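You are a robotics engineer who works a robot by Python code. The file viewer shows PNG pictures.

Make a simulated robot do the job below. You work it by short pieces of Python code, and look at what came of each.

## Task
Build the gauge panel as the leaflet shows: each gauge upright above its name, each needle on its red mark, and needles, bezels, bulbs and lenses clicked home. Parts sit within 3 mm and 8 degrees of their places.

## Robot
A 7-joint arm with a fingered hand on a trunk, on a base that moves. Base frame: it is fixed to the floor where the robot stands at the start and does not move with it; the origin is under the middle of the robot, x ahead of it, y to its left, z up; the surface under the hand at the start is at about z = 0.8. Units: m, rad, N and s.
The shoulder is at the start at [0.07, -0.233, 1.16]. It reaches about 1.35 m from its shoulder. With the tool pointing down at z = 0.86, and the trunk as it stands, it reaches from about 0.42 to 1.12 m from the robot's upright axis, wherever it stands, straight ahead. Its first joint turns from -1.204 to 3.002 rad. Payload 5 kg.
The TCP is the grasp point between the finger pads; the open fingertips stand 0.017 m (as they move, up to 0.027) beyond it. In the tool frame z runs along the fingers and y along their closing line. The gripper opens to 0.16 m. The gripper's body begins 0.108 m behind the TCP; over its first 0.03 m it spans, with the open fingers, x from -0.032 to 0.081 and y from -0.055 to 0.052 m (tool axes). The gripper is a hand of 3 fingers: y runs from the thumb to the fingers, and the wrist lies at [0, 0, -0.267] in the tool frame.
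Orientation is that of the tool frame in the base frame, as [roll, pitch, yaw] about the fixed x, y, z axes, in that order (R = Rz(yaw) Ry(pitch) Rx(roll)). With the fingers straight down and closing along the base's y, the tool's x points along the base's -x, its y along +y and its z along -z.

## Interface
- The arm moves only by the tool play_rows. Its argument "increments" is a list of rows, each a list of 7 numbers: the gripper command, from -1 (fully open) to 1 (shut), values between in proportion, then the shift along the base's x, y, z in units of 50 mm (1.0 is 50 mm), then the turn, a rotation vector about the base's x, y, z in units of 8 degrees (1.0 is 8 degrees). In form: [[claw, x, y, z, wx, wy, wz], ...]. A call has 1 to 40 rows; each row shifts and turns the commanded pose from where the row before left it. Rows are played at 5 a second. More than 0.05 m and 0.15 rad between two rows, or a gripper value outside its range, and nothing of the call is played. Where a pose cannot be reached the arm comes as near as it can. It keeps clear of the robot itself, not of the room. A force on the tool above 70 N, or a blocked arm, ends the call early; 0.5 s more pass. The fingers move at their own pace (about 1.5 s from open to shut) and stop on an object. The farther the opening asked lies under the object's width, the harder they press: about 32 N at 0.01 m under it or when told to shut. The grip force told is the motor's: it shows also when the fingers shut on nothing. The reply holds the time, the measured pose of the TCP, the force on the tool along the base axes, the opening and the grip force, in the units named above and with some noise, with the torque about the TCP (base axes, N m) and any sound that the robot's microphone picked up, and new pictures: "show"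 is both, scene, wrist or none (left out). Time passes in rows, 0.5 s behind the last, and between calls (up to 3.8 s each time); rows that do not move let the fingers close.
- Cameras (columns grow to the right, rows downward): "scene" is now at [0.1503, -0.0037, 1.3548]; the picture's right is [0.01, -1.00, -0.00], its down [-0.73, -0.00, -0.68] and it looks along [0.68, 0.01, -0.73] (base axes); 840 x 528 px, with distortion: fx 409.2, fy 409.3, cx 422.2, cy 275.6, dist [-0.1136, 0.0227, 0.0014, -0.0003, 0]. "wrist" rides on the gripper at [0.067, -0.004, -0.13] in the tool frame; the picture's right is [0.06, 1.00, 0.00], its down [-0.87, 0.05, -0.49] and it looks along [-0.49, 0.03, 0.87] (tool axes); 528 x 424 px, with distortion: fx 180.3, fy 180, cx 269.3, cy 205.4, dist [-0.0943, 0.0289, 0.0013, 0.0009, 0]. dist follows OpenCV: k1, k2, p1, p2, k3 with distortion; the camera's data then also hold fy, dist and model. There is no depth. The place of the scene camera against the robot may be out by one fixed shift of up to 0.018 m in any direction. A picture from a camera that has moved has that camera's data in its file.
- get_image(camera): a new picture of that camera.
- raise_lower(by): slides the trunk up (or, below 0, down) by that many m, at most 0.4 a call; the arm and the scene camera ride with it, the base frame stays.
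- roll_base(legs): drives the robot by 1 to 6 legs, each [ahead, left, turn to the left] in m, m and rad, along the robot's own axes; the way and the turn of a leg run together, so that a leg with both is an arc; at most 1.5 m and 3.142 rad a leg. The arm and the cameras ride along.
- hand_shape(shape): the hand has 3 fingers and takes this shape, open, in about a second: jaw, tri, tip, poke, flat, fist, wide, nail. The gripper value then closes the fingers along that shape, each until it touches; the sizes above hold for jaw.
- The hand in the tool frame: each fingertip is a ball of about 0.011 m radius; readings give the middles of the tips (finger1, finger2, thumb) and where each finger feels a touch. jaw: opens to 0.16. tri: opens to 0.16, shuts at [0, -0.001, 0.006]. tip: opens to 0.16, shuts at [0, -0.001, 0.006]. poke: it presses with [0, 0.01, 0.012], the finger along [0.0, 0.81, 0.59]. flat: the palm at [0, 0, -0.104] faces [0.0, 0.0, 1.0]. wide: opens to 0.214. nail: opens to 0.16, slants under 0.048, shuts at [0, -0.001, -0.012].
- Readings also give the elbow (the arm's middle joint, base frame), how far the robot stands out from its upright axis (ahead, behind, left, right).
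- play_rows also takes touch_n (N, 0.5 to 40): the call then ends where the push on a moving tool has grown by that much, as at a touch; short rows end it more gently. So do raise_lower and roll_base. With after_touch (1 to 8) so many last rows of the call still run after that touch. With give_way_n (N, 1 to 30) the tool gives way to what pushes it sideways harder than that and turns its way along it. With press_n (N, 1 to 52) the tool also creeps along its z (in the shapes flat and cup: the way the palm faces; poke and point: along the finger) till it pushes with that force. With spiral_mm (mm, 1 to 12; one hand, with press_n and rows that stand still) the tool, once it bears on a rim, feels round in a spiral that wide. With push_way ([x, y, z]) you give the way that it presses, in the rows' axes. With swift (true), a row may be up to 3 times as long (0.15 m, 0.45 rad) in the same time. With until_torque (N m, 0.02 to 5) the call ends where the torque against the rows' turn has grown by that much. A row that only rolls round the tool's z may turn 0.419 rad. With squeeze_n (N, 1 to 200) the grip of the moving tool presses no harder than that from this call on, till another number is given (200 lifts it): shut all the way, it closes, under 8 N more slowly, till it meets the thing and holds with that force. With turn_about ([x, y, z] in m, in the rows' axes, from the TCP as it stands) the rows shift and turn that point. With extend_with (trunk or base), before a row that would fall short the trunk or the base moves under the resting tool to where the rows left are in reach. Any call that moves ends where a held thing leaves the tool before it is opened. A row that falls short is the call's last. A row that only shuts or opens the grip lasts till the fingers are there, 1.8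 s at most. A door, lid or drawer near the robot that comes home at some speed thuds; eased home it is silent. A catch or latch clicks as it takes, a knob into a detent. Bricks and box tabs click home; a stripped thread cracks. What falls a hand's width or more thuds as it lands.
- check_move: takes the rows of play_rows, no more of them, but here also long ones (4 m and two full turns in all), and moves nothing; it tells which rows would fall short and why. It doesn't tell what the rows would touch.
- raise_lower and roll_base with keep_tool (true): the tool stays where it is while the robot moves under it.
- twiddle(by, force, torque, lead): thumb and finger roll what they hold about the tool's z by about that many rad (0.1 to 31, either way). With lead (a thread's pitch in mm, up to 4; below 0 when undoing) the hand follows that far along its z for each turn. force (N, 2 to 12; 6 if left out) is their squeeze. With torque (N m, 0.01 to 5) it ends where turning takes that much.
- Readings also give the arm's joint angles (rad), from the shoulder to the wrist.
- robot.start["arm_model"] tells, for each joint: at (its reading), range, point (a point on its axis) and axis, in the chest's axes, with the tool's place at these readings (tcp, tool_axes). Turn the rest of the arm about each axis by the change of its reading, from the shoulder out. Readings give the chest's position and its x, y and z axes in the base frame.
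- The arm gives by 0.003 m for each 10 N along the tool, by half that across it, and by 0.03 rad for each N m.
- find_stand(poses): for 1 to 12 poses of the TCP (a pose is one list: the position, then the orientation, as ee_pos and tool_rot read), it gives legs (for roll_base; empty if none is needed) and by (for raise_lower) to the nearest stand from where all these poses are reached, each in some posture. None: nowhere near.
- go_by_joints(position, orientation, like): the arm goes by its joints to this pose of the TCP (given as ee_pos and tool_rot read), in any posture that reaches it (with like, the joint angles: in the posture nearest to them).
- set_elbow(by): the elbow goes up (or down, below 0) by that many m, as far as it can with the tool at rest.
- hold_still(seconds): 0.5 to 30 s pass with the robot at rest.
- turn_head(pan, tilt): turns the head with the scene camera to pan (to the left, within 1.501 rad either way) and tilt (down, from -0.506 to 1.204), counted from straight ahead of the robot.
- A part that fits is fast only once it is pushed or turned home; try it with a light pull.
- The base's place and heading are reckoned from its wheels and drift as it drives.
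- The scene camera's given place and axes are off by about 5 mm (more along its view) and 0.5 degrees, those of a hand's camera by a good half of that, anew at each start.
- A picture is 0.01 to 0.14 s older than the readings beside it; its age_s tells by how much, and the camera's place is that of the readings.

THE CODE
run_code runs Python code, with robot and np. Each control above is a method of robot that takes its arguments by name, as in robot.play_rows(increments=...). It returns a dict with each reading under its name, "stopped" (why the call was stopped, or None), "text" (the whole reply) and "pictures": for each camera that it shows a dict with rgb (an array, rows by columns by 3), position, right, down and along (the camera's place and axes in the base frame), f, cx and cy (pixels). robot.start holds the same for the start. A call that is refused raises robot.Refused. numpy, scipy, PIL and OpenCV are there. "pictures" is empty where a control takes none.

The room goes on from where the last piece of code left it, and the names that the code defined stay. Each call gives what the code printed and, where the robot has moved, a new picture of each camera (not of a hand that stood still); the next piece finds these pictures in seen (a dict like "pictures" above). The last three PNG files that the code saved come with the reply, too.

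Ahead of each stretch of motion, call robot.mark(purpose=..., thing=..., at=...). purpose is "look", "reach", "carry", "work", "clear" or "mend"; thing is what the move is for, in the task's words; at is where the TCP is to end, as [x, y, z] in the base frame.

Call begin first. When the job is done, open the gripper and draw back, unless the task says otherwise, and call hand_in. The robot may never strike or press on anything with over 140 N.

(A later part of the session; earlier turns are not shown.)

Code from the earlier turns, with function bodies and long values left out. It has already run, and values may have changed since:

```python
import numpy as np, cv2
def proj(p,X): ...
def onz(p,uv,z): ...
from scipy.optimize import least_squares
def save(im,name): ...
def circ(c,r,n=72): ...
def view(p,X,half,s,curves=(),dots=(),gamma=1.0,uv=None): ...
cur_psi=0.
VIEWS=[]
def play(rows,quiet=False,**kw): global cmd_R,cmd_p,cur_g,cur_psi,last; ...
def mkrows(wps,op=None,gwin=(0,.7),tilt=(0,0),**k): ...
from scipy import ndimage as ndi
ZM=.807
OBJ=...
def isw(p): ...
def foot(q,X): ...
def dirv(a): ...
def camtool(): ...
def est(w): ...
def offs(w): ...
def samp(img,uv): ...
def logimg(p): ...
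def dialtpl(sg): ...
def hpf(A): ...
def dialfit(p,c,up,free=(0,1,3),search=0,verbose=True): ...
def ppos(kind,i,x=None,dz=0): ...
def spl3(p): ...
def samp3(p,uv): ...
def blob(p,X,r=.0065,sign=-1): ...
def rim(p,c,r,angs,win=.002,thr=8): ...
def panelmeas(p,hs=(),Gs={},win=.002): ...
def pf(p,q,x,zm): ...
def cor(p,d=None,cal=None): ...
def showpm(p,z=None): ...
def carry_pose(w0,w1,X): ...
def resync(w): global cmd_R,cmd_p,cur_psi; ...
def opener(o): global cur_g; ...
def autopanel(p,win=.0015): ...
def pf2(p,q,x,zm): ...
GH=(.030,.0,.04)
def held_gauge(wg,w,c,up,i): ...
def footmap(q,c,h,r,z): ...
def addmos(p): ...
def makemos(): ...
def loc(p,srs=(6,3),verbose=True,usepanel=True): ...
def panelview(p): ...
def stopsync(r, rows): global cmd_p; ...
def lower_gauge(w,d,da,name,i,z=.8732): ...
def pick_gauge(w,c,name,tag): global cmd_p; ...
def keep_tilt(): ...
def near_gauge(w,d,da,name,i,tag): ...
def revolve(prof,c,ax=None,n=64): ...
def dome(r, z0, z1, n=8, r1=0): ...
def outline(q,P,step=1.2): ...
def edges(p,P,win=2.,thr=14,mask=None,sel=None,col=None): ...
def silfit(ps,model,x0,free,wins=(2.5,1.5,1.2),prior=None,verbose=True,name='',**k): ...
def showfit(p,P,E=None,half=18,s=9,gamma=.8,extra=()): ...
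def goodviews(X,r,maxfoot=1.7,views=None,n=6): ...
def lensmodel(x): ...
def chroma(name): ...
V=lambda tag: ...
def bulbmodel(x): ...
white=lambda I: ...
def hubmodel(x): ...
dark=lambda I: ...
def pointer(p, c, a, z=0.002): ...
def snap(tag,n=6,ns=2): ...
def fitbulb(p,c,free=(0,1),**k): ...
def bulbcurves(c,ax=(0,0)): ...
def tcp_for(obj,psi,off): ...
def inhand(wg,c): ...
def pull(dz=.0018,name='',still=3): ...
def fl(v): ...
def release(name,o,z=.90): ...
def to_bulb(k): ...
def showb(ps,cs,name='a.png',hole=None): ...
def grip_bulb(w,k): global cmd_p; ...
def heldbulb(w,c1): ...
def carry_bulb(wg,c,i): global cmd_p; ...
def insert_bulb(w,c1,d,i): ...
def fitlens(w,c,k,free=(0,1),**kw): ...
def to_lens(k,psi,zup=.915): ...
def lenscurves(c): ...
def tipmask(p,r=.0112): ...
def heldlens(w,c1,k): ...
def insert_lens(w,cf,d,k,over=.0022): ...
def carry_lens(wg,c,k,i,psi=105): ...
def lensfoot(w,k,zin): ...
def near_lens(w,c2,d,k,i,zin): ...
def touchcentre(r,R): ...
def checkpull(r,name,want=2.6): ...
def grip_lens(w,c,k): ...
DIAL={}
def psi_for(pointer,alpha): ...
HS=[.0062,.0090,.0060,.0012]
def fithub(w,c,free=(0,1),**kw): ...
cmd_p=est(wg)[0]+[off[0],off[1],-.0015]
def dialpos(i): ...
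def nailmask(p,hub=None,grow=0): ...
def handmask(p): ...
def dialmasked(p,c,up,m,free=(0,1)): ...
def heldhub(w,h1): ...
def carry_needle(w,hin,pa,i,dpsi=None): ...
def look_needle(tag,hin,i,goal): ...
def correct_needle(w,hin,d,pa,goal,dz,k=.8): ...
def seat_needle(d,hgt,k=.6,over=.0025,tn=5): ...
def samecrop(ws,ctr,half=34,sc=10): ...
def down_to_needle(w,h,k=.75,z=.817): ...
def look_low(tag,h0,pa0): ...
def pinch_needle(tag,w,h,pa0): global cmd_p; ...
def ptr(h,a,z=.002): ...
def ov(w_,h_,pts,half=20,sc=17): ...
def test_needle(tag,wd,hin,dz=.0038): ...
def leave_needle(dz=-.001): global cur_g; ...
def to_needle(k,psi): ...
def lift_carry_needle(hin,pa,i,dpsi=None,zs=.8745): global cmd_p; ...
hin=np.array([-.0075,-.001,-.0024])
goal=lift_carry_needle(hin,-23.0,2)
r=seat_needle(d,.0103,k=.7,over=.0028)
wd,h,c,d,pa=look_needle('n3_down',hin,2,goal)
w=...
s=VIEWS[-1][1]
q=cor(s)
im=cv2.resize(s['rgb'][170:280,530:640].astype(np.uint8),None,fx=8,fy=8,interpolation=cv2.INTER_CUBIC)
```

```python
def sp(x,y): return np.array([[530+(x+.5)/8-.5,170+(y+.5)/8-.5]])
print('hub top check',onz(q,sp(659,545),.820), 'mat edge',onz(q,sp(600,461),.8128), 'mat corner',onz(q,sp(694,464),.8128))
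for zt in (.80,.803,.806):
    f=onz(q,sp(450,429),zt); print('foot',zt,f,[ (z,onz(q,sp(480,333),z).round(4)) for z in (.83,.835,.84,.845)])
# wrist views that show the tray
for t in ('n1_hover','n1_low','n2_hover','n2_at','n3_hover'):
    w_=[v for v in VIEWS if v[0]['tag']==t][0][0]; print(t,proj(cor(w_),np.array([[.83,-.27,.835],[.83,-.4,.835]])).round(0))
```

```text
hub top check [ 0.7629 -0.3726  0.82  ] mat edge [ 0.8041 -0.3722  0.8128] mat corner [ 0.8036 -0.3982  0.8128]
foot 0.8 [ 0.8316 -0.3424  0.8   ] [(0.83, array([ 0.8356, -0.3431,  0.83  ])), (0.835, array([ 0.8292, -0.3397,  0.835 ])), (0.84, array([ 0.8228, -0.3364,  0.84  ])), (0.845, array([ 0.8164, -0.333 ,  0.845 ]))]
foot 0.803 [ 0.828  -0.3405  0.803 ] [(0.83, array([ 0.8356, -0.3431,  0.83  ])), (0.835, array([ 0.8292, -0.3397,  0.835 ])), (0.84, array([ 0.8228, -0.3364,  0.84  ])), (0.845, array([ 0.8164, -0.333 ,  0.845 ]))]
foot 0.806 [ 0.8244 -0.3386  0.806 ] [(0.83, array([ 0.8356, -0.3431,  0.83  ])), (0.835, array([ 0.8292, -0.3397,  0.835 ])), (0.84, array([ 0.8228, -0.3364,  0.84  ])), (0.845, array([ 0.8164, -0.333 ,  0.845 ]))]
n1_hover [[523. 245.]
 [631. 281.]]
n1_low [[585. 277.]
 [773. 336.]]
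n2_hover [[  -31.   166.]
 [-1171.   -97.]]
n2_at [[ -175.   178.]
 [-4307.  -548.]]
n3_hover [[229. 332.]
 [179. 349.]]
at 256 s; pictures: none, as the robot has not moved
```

```python
leave_needle()
w,s,h,pa0=to_needle('n4',138.)
save(cv2.resize(w['rgb'].astype(np.uint8),None,fx=2,fy=2),'b.png')
```

```text
t 256.7 pos [0.6352 0.1072 0.8638] err mm [ 1.1 -0.1 -0.7] psi 94.34 tilt [ 0.08 -0.32] F [0.9, -0.8, -0.3] M [-0.02, 0.03, 0.02] gap 0.0064 ff 0.1 stop None
    fingertips: [[0.0159, 0.0109, -0.0121], [-0.0143, 0.0138, -0.0121], [0.0, -0.0172, -0.0116]] | joint angles: [2.114, 0.112, -2.089, 1.944, -0.969, 0.337, 0.15] | joints allow a turn about the tool's z of: [2.967, -3.316]
138.0 [ 0.7696 -0.3783  0.8128]
t 261.4 pos [ 0.7711 -0.3772  0.8521] err mm [1.5 1.1 2.1] psi 137.37 tilt [ 0.16 -0.3 ] F [0.9, 0.4, -0.1] M [0.0, 0.04, 0.02] gap 0.0205 ff 0.0 stop None
    fingertips: [[0.0145, 0.0212, -0.012], [-0.0159, 0.0207, -0.0109], [0.0, -0.0223, -0.0126]] | joint angles: [2.108, 0.801, -2.286, 1.785, -1.187, 0.281, -1.491] | joints allow a turn about the tool's z of: [4.538, -1.571]
loc n4_hover d [-0.22 -1.33 -0.27 -0.09  0.24 -0.03] n mat/text/holes 12 0 0 med res 0.23 sd [0.45 0.6  0.57]
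(array([ 0.    , -0.0008, -0.001 ]), np.float64(0.5316224879538822), array([ 0.1126, -0.2274]))
hub [ 763.71 -373.12  812.79    6.2     9.      6.      1.2 ] sd [0.09 0.09] n [36] med px 0.10
[ 0.7637 -0.3731  0.8128] 84.72377638665812 [-0.0073  0.0009  0.0382]
at 261 s; pictures: scene, wrist, a.png, b.png
```

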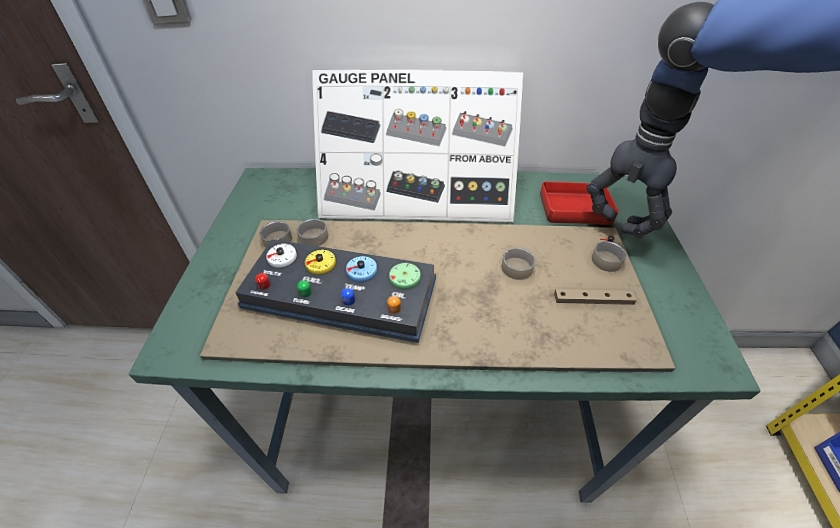

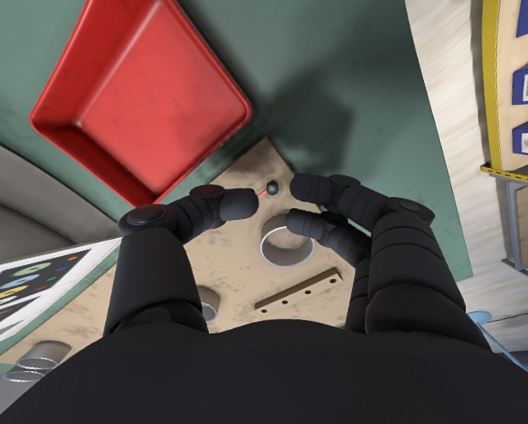

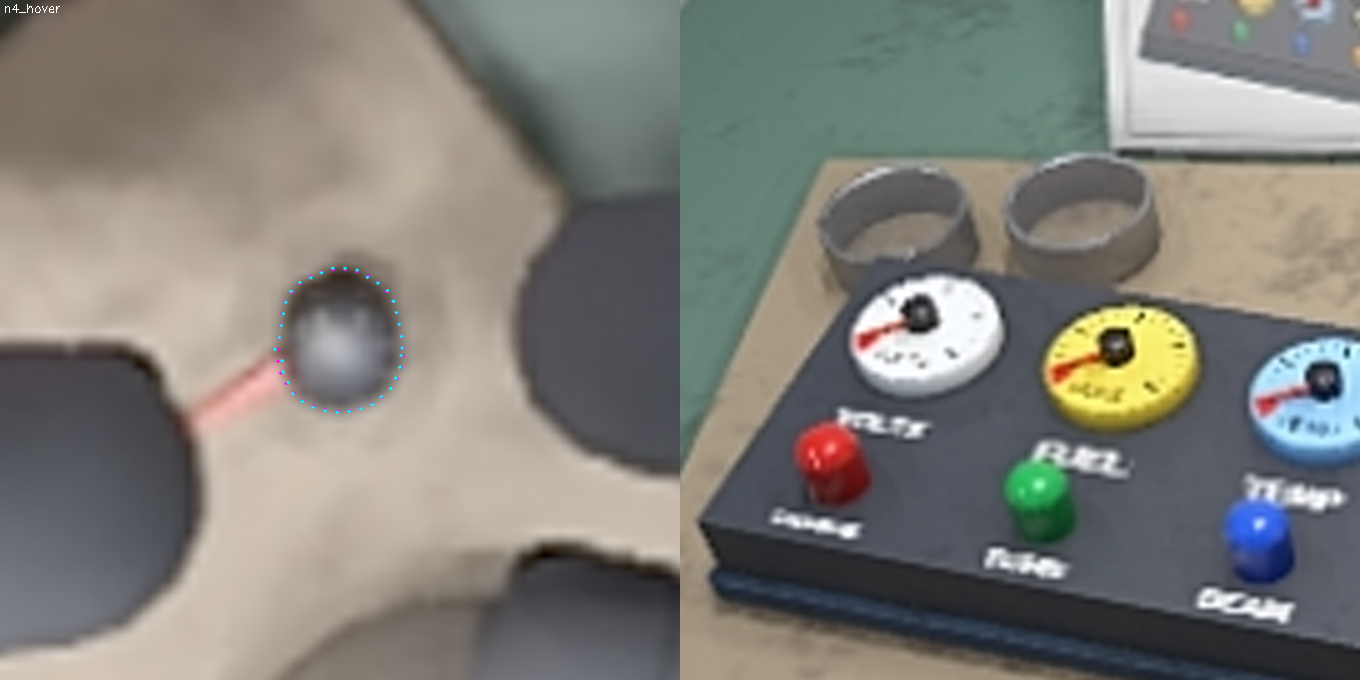

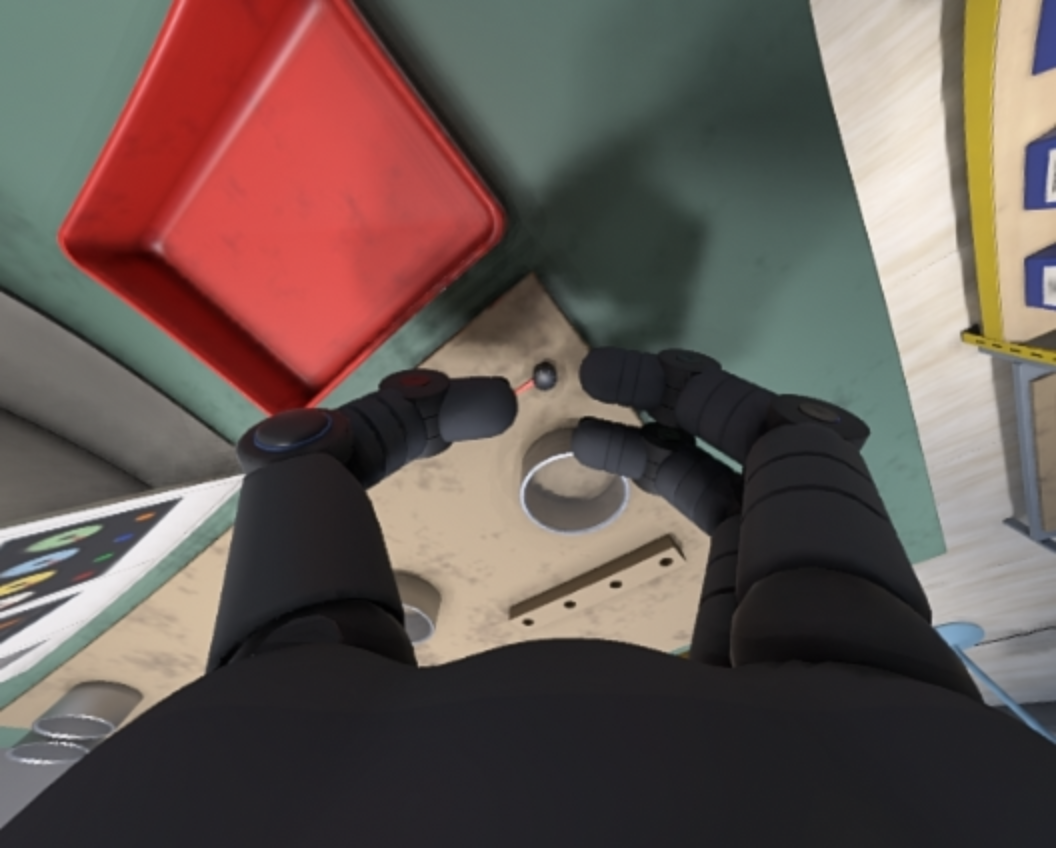

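```python
q=cor(w); rimx=onz(q,np.array([[240.,130],[200.,162],[165.,196]]),.835); print(rimx)
if rimx[:,0].min()>.824:
    down_to_needle(w,h,k=.5); w,h=look_low('n4_low',h,pa0); pa0=pointer(w,h,pa0) or pa0; print(pa0)
```

```text
[[ 0.8241 -0.3892  0.835 ]
 [ 0.8272 -0.3455  0.835 ]
 [ 0.8274 -0.2941  0.835 ]]
needed [-0.2908 -0.6855]
t 262.9 pos [ 0.7702 -0.3791  0.8173] err mm [ 0.8 -0.5  0.8] psi 137.77 tilt [ 0.19 -0.01] F [0.5, -0.3, 0.2] M [0.02, -0.02, -0.03] gap 0.0205 ff 0.1 stop None
    fingertips: [[0.0145, 0.0212, -0.012], [-0.0159, 0.0207, -0.0109], [0.0, -0.0223, -0.0126]] | joint angles: [2.023, 0.824, -2.225, 1.773, -1.203, 0.23, -1.51] | joints allow a turn about the tool's z of: [4.538, -1.571]
loc n4_low d [-0.31  0.56  0.6   0.88  0.36  0.06] n mat/text/holes 11 0 0 med res 0.32 sd [0.47 0.59 0.54]
hub [ 763.92 -373.67  812.79    6.2     9.      6.      1.2 ] sd [0.07 0.07] n [44] med px 0.07
in hand [-0.0076 -0.0003  0.0042] offs (array([ 0.0001,  0.0004, -0.0005]), np.float64(0.29369910523001863), array([0.3444, 0.0044])) TCP [ 0.7694 -0.379   0.817 ]
83.55620968328769
at 263 s; pictures: scene, wrist, a.png
```

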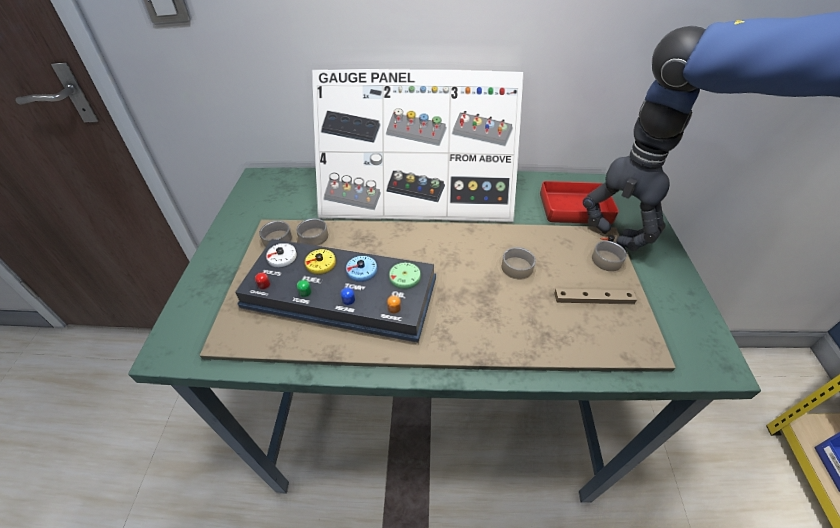

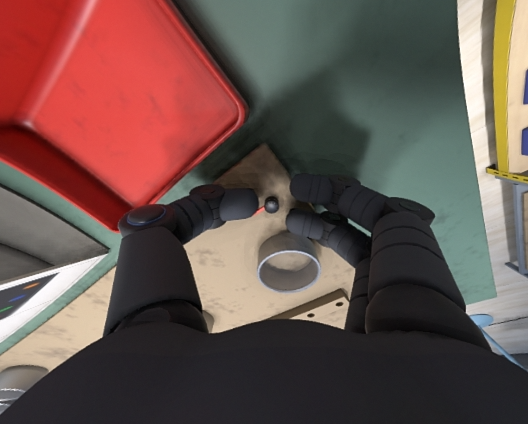

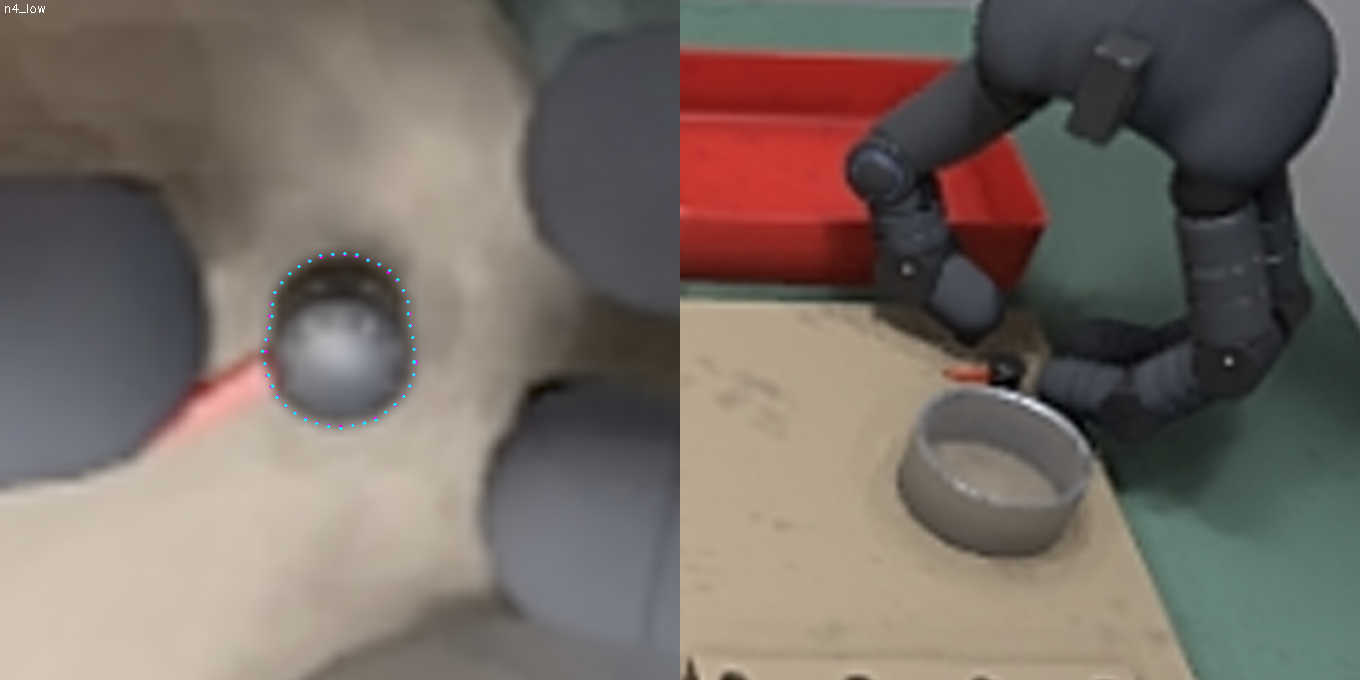

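```python
w4low=w; h4=h.copy()
w,hin,pa=pinch_needle('n4_grip',w,h,84.5)
sA=[v for v in VIEWS if v[0]['tag']=='n4_low'][0][1]; sB=VIEWS[-1][1]
save(np.hstack([view(cor(sA),h4,20,17),view(cor(sB),h4,20,17)]),'b.png')
```

```text
shift [-0.1939 -0.074 ]
t 263.9 pos [ 0.7698 -0.3781  0.8106] err mm [ 0.6  0.6 -2.5] psi 137.77 tilt [ 0.19 -0.01] F [0.0, -0.3, 3.1] M [0.01, 0.03, 0.03] gap 0.0209 ff 0.1 stop None
    mean force: [-0.15, 0.01, 1.17] | fingertips: [[0.0145, 0.0212, -0.012], [-0.0151, 0.0202, -0.0116], [0.0, -0.0223, -0.0126]] | touch: [[0.0119, 0.0139, -0.001], [-0.014, 0.0187, -0.0011], [-0.0003, -0.0231, -0.0015]] | joint angles: [2.014, 0.824, -2.227, 1.772, -1.197, 0.222, -1.51] | joints allow a turn about the tool's z of: [4.538, -1.571]
t 265.4 pos [ 0.7702 -0.3779  0.8104] err mm [ 1.   0.8 -2.7] psi 137.77 tilt [ 0.27 -0.09] F [-0.5, -0.3, 2.4] M [0.0, 0.0, 0.0] gap 0.0037 ff 5.4 stop None
    mean force: [-0.17, -0.2, 2.99] | fingertips: [[0.0156, 0.0092, -0.0126], [-0.015, 0.0114, -0.0121], [-0.0003, -0.0152, -0.0137]] | touch: [-, [-0.0107, 0.0062, -0.004], [-0.0051, -0.0078, -0.0038]] | joint angles: [2.014, 0.824, -2.225, 1.772, -1.196, 0.223, -1.511] | joints allow a turn about the tool's z of: [4.538, -1.571]
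loc n4_grip d [-0.55  0.    0.82  0.56  0.49  0.37] n mat/text/holes 9 0 0 med res 0.29 sd [0.54 0.64 0.55]
TCP [ 0.7694 -0.379   0.8105] (array([-0.0002,  0.0003,  0.    ]), np.float64(0.2979318466472023), array([ 0.2449, -0.0288]))
hub [ 764.13 -372.97  812.79    6.2     9.      6.      1.2 ] sd [0.16 0.09] n [19] med px 0.08
in hand [-0.0079 -0.0009 -0.0022] pointer 103.04580521420269
at 265 s; pictures: scene, wrist, a.png, b.png
```

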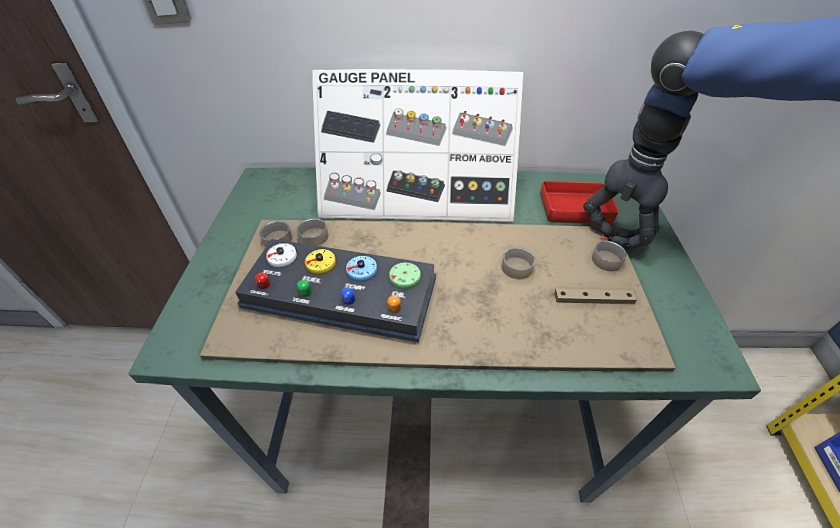

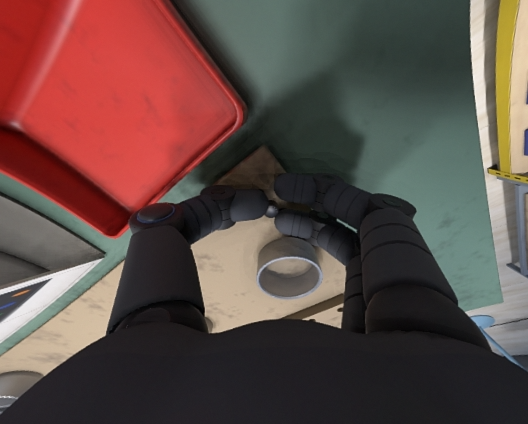

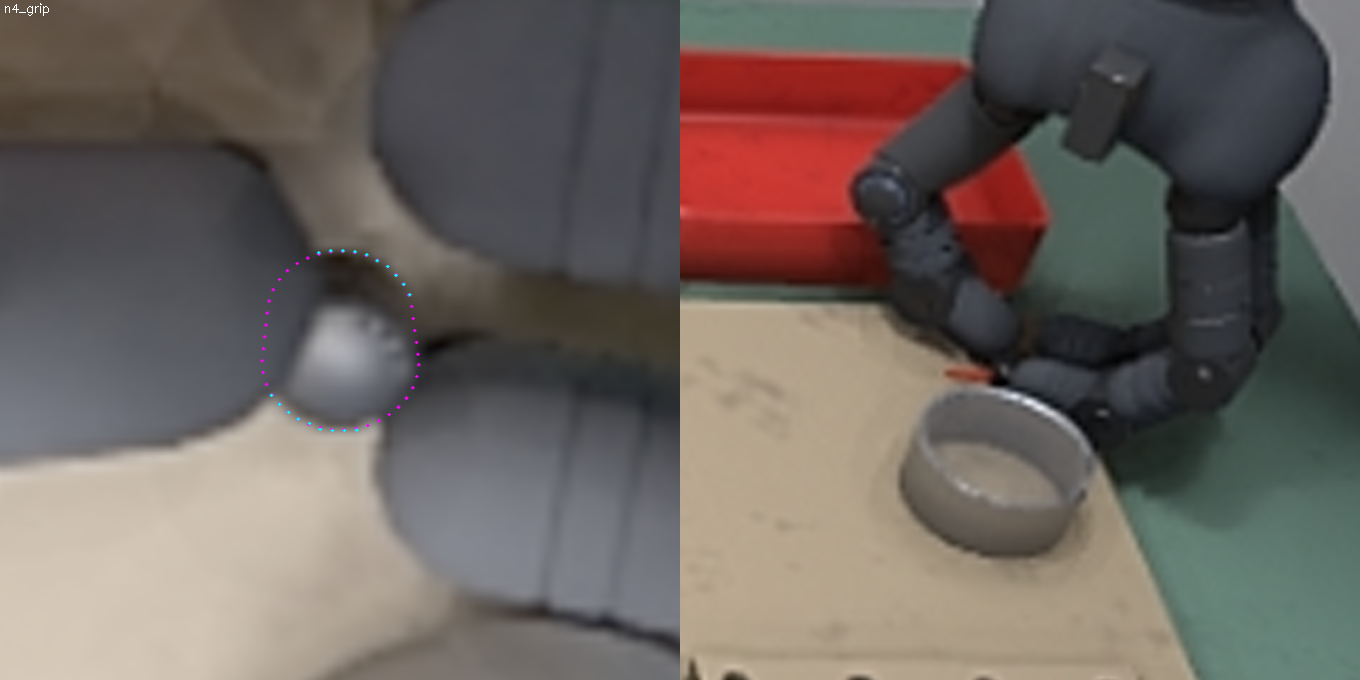

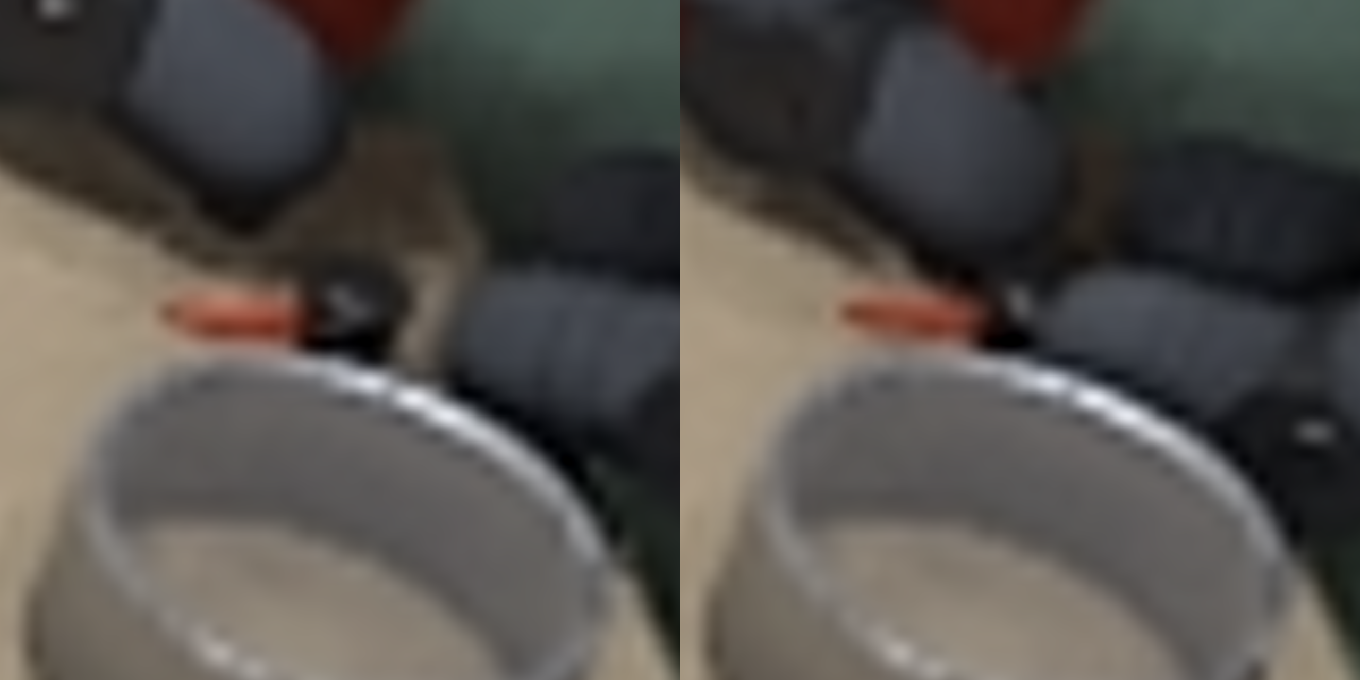

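```python
OBJ.pop('n4'); hin=np.array([-.0077,-.0009,-.0022])
goal=lift_carry_needle(hin,84.5,3)
w,s=snap('n4_over'); w['held']=1; loc(w); P_,R_=est(w); h,E=heldhub(w,P_+R_@hin)
c,u,sc=dialmasked(w,dialpos(3),DIAL[3][2],nailmask(w,h,.0005)); d=c-h; print(inhand(w,h),'above',-d[2]*1e3,'shift',d[:2]*1e3,offs(w)); hg=-d[2]; d[2]=0
save(np.hstack([showfit(w,hubmodel(np.r_[h,HS]),E,34,10,.6,extra=[circ(c,.004,20),circ(c,.0229,60)]),view(cor(s),h,20,17,dots=[ptr(h,goal)[-2:].mean(0)])]),'a.png')
save(ov(w4low,h4,ptr(h4,84.5),half=24,sc=14),'b.png')
```

```text
turn 29.263228691330852 psi 167.26322869133085 goal 113.76322869133085
20
t 270.3 pos [0.6266 0.0385 0.8749] err mm [0.5 0.4 0.4] psi 166.99 tilt [0.02 0.23] F [-0.7, 0.0, -0.3] M [0.01, 0.0, 0.05] gap 0.002 ff 5.1 stop None
    fingertips: [[0.016, 0.008, -0.0123], [-0.0151, 0.0119, -0.0112], [-0.0003, -0.0152, -0.0137]] | touch: [-, [-0.0087, 0.0054, -0.005], [-0.0062, -0.0069, -0.0033]] | joint angles: [2.018, 0.291, -1.95, 2.028, -1.166, 0.278, -1.203] | joints allow a turn about the tool's z of: [4.189, -1.92]
loc n4_over d [ 0.68  0.73  0.3  -0.57 -1.24 -0.35] n mat/text/holes 221 4 0 med res 0.41 sd [0.06 0.05 0.02]
hub [618.73  40.43 877.75   6.2    9.     6.     1.2 ] sd [0.16 0.21] n [18] med px 0.26
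dial (masked) shift mm [ 0.7 -0.   0.   0. ] score 0.78 seen 20%
[-0.0075 -0.0011 -0.0022] above 11.840563107454184 shift [0.8015 0.2392] (array([ 0.0004,  0.0004, -0.001 ]), np.float64(0.32027847375732676), array([0.0518, 0.2212]))
at 270 s; pictures: scene, wrist, a.png, b.png
```

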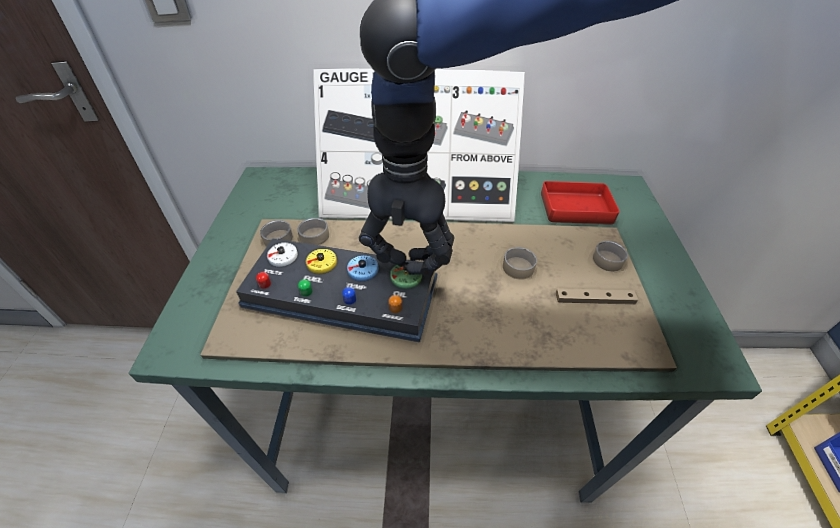

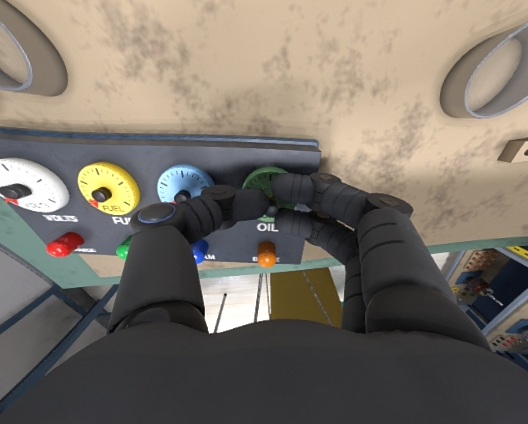

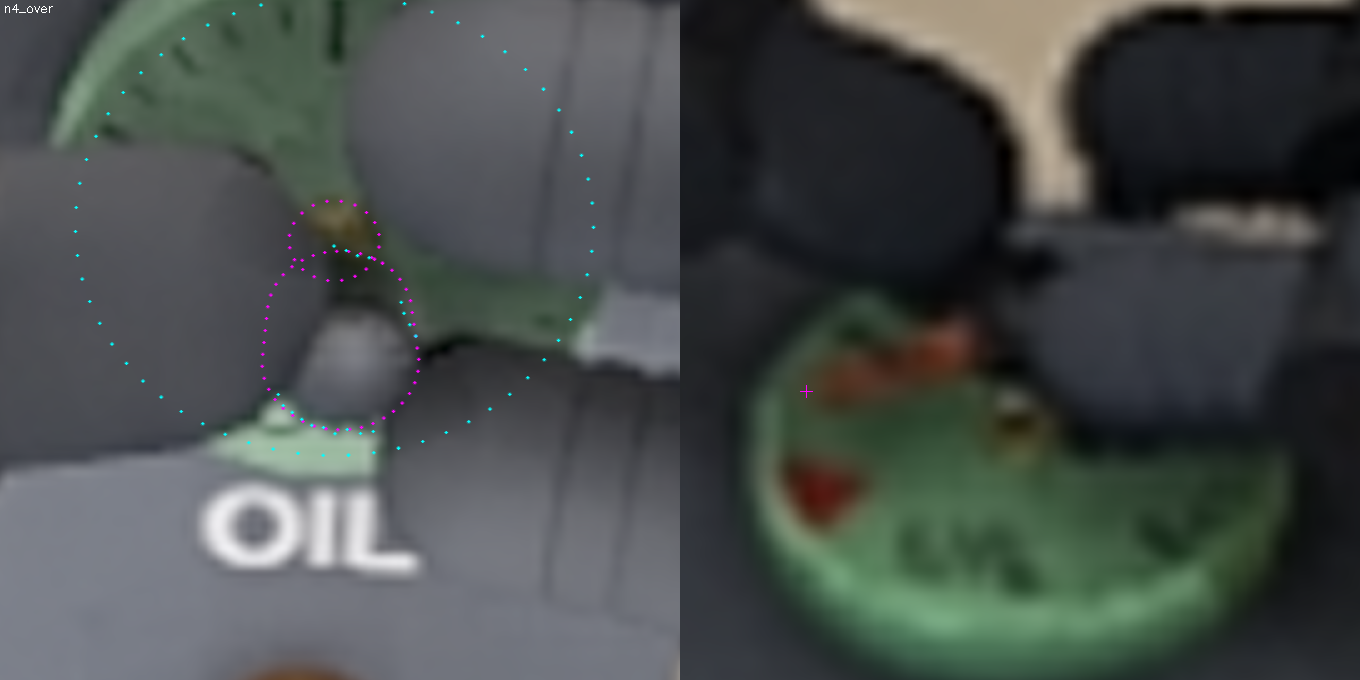

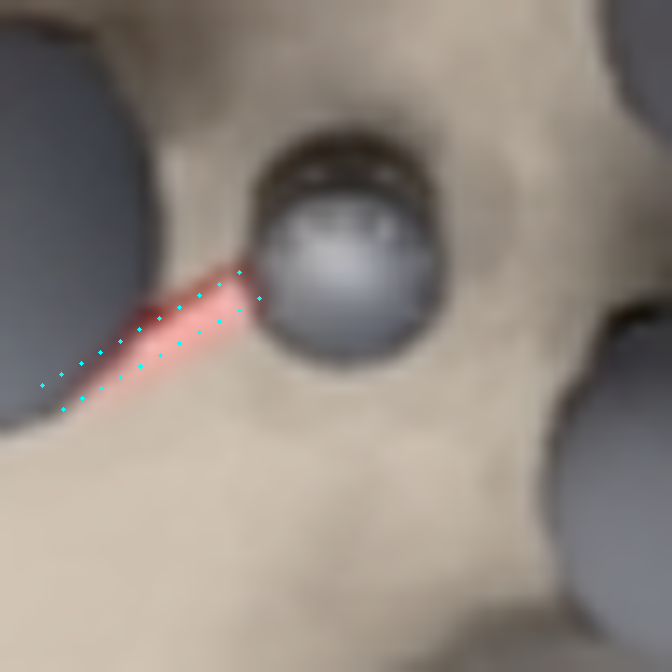

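```python
r=seat_needle(d,hg,k=.6,over=.002)
wd,s=snap('n4_down'); wd['held']=1; loc(wd); print(offs(wd),est(wd)[0])
if r['stopped']: cmd_p[2]=est(wd)[0][2]
save(view(cor(s),dialpos(3),20,17),'b.png')
if 'snap' in r['text']: w=test_needle('n4_pull',wd,hin,dz=.0018+max(r['wrist_force'][2],1.4)/2000)
```

```text
t 272.5 pos [0.627  0.0388 0.8626] err mm [0.4 0.6 1.9] psi 166.88 tilt [0.02 0.23] F [-0.1, -1.2, 0.1] M [0.01, -0.04, 0.01] gap 0.002 ff 5.5 stop stopped in row 8: the force on the tool changed by as much as was asked; the commanded pose now lies on the row's line, as far along as the tool got
    fingertips: [[0.016, 0.008, -0.0123], [-0.0146, 0.0128, -0.0122], [-0.0003, -0.0152, -0.0137]] | touch: [-, [-0.0102, 0.0042, -0.0066], [-0.005, -0.0069, -0.0089]] | joint angles: [2.0, 0.288, -1.957, 2.026, -1.162, 0.258, -1.201] | joints allow a turn about the tool's z of: [4.189, -1.92] | heard: snap | stopped in row 8: the force on the tool changed by as much as was asked; the commanded pose now lies on the row's line, as far along as the tool got
loc n4_down d [-0.3   0.47  0.34 -0.23 -0.02  0.35] n mat/text/holes 207 12 0 med res 0.55 sd [0.05 0.04 0.02]
(array([ 0.0008, -0.    , -0.0022]), np.float64(0.34333881740082006), array([0.0178, 0.22  ])) [0.6258 0.0383 0.8629]
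t 273.5 pos [0.627  0.0375 0.866 ] err mm [ 0.4 -0.7  0.6] psi 166.88 tilt [0.02 0.23] F [0.7, 0.5, -1.2] M [-0.03, -0.03, -0.01] gap 0.0018 ff 4.9 stop None
    mean force: [0.01, 0.39, -1.48] | fingertips: [[0.016, 0.008, -0.0123], [-0.0151, 0.0109, -0.0117], [-0.0003, -0.0152, -0.0137]] | touch: [-, [-0.0095, 0.0042, -0.0071], [-0.0045, -0.0069, -0.0076]] | joint angles: [2.002, 0.29, -1.955, 2.028, -1.164, 0.26, -1.203] | joints allow a turn about the tool's z of: [4.189, -1.92]
[0.01, 0.39, -1.48]
loc n4_pull d [-0.17  0.09  0.15 -0.   -1.23  0.14] n mat/text/holes 210 9 0 med res 0.50 sd [0.06 0.04 0.02]
(array([0.001 , 0.0007, 0.0001]), np.float64(0.33975452258789574), array([0.0407, 0.1878])) rose [-0.0002 -0.0007  0.0024]
at 274 s; pictures: scene, wrist, b.png, a.png
```

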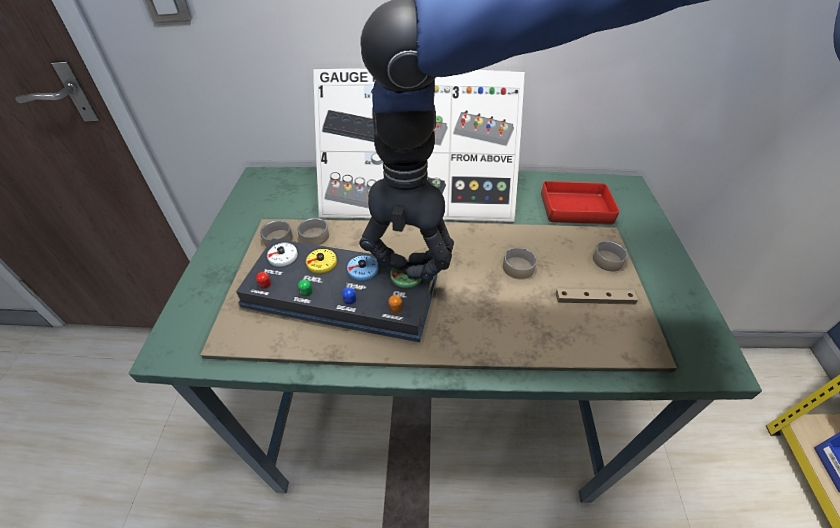

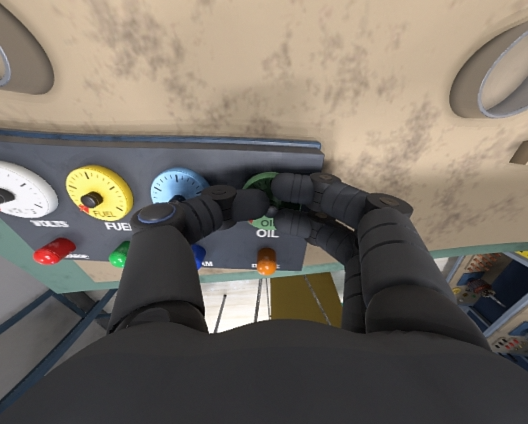

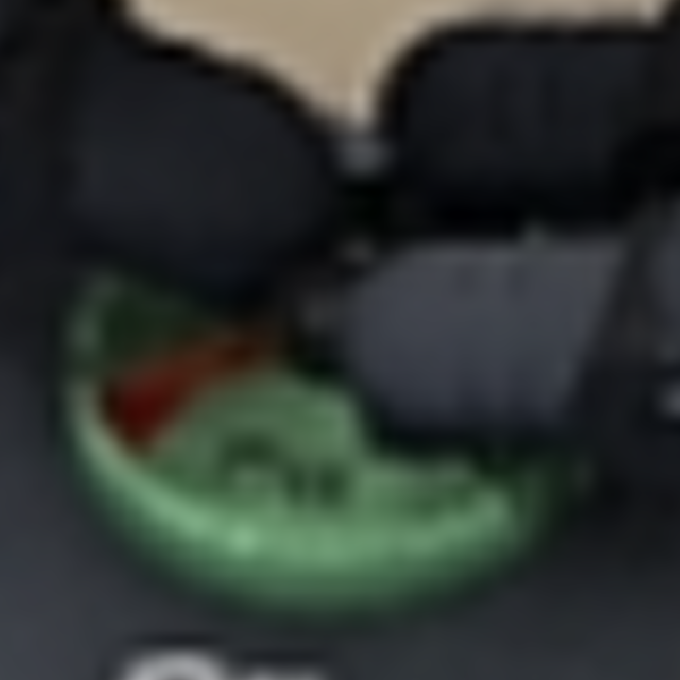

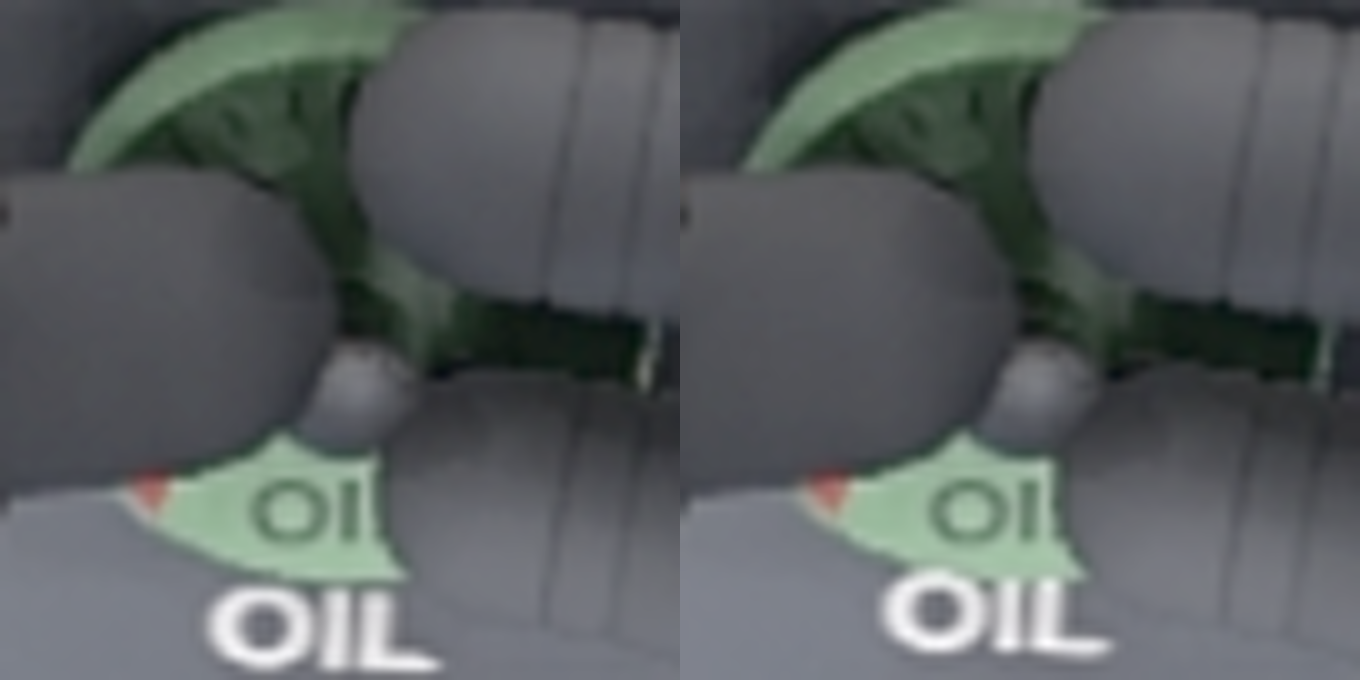

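```python
print(GH)
def WV(t): return [v for v in VIEWS if v[0]['tag']==t][-1][0]
Z={'z1':(.757,.303),'z2':(.762,.230),'z3':(.683,-.165),'z4':(.704,-.346)}
ims=[]
for k,t in (('z1','n2_over2'),('z2','n2_over2'),('z3','n4_over'),('z4','n4_grip')):
    c=np.r_[Z[k],ZM]; ims.append(view(cor(WV(t)),c+[0,0,.013],56,6,curves=[circ(c,.029,60),circ(c+[0,0,.026],.029,60)]))
save(np.vstack([np.hstack(ims[:2]),np.hstack(ims[2:])]),'a.png')
```

```text
(0.03, 0.0, 0.04)
at 274 s; pictures: a.png
```

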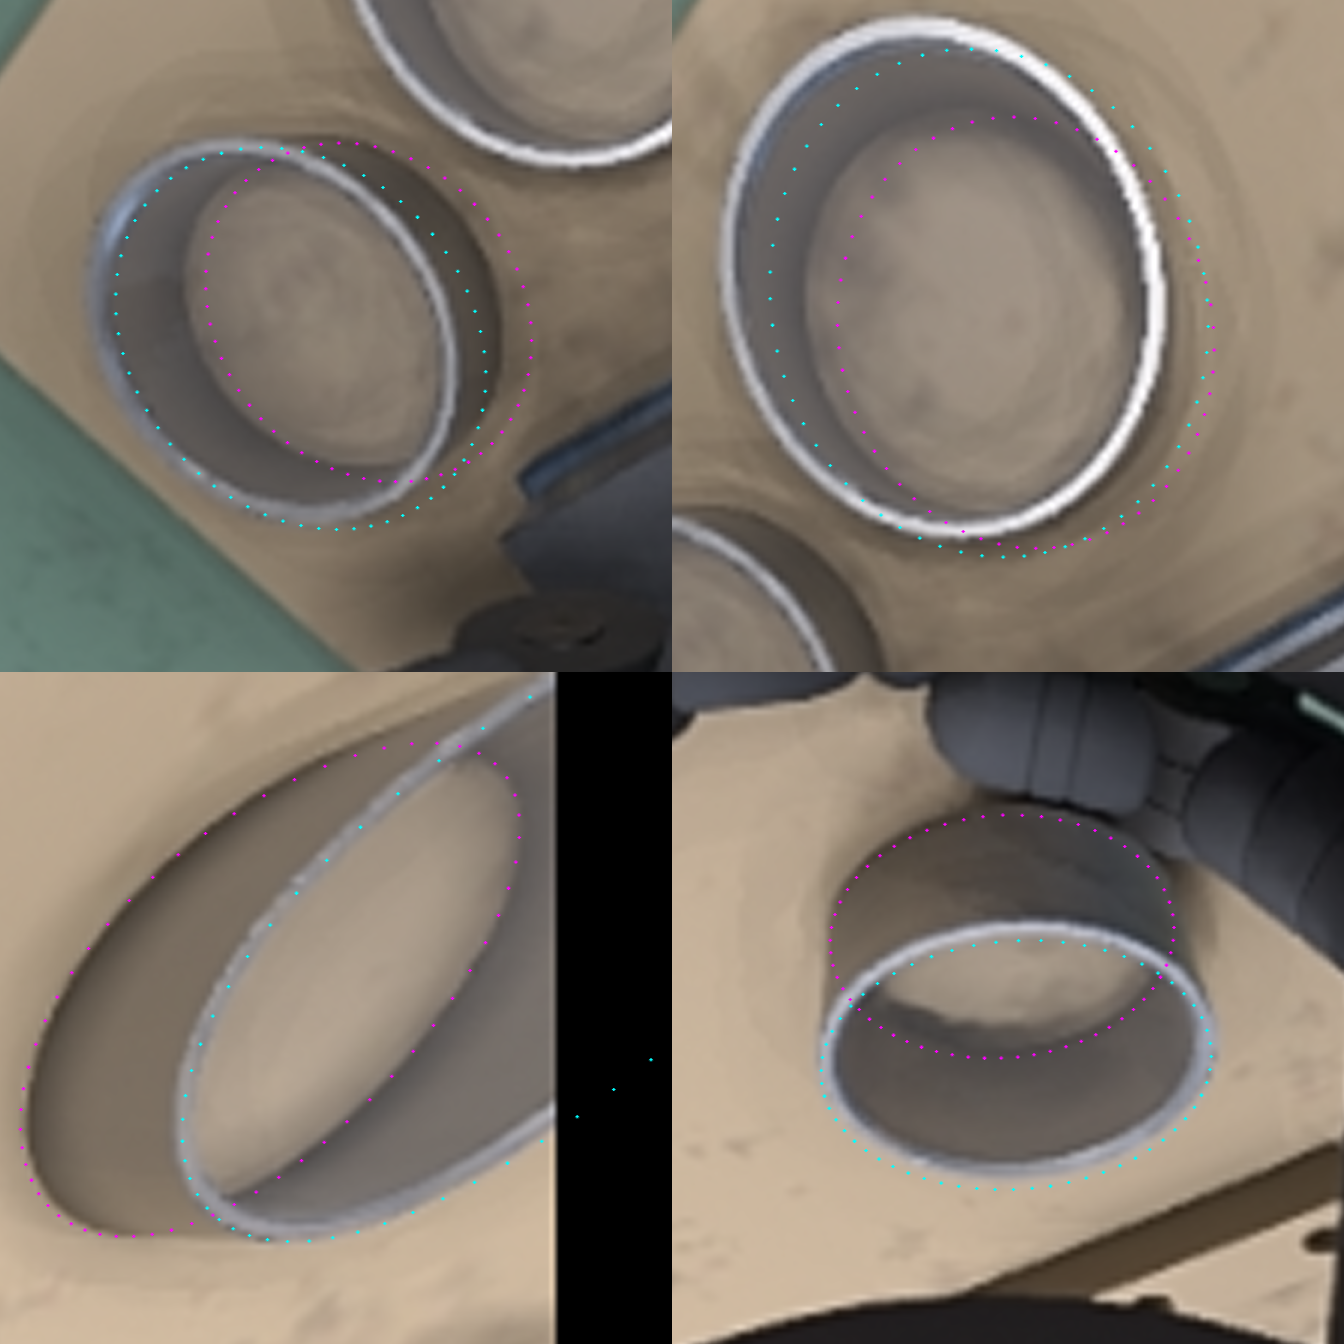

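```python
def ridge(p,c,r,win=.004,mask=None,step=6,thr=6,ax=None):
    q=cor(p); t=np.linspace(-win,win,61); out=[]; H,W=p['rgb'].shape[:2]
    for a in np.arange(0,360,step):
        uv=proj(q,c+np.outer(r+t,dirv(a)))
        if (uv<3).any() or (uv>np.array([W,H])-4).any(): continue
        if mask is not None and not mask[np.round(uv[::6,1]).astype(int),np.round(uv[::6,0]).astype(int)].all(): continue
        I=np.mean([samp3(p,proj(q,c+np.outer(r+t,dirv(a+da)))) for da in (-1.5,0,1.5)],0); v=I[:,2]-.45*I[:,0]
        k=v.argmax(); base=max(v[:k+1].min(),v[k:].min())
        if 3<k<57 and v[k]-base>thr:
            wt=np.clip(v-(base+v[k])/2,0,None); lab=ndi.label(wt>0)[0]; wt=wt*(lab==lab[k]); out.append((a,(wt[:,None]*uv).sum(0)/wt.sum(),(wt>0).sum()*2*win/60))
    return out
def ringfit(ps,x0,free=(0,1),wins=(.006,.004,.003),masks=None,name='',thr=6):
    x=np.array(x0,float); fr=list(free)
    for win in wins:
        E=[ridge(p,x[:3],x[3],win,masks[i] if masks else None,thr=thr) for i,p in enumerate(ps)]
        def f(y):
            z=x.copy(); z[fr]=y*1e-3; r=[]
            for p,e in zip(ps,E):
                if len(e)>1: X=onz(cor(p),np.array([k[1] for k in e]),z[2]); r.append((np.linalg.norm(X[:,:2]-z[:2],axis=1)-z[3])/(.25e-3*foot(cor(p),z[:3])))
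            return np.concatenate(r)
        o=least_squares(f,x[fr]*1e3,loss='cauchy'); x[fr]=o.x*1e-3
    print(name,(x*1e3).round(2),'sd',np.sqrt(np.diag(np.linalg.pinv(o.jac.T@o.jac))).round(2),'n',[len(e) for e in E],'med %.2f'%np.median(np.abs(o.fun)),'width',np.round([np.median([k[2] for k in e])*1e3 for e in E if e],1))
    return x,E
Z0={'z1':(.7605,.3075),'z2':(.7685,.2325),'z3':(.683,-.165),'z4':(.7055,-.3475)}; BZ={}
for k in Z0:
    c=np.r_[Z0[k],ZM+.025]; gv=goodviews(c,.03,maxfoot=1.5,n=12); print([g['tag'] for g in gv])
    BZ[k],E=ringfit(gv,np.r_[c,.028],free=(0,1,2,3),name=k)
```

```text
['n2_down', 'n2_pull', 'n2_over3', 'n2_over2', 'n2_over', 'Lr_in', 'Lr_near', 'Lr_over']
z1 [760.94 305.82 837.01  28.  ] sd [0.06 0.07 0.13 0.03] n [60, 60, 60, 60, 60, 60, 60, 60] med 0.63 width [2.3 2.3 2.3 2.3 2.3 2.3 2.1 2.1]
['n2_down', 'n2_pull', 'n2_over3', 'n2_over2', 'n2_over', 'Lr_in', 'Lr_near', 'Lr_over', 'yel_near', 'yel_over', 'b0_pull', 'b0_in']
z2 [768.52 232.81 836.91  28.43] sd [0.03 0.02 0.07 0.02] n [60, 60, 60, 60, 60, 60, 60, 60, 60, 60, 60, 60] med 0.53 width [1.9 1.9 1.9 1.8 1.9 1.9 2.  2.  2.4 2.2 2.1 2.1]
['Lo_grip', 'Lo_hover', 'grn_grip', 'Lr_hover', 'grn_hover']
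z3 [ 683.75 -166.05  837.21   28.54] sd [0.02 0.03 0.07 0.02] n [56, 60, 54, 60, 60] med 0.24 width [1.8 1.9 2.3 2.4 2.4]
['Lr_grip', 'grn_grip', 'Lr_hover', 'b1_at', 'b1_grip', 'b2_grip', 'b2_at', 'n4_low', 'b1_hover', 'grn_hover', 'b2_hover']
z4 [ 705.1  -347.01  836.96   28.57] sd [0.02 0.01 0.03 0.01] n [60, 60, 60, 60, 60, 60, 60, 59, 60, 60, 60] med 0.38 width [1.8 1.8 1.8 1.9 1.9 1.9 1.9 2.2 1.9 1.9 1.9]
at 274 s; pictures: none, as the robot has not moved
```

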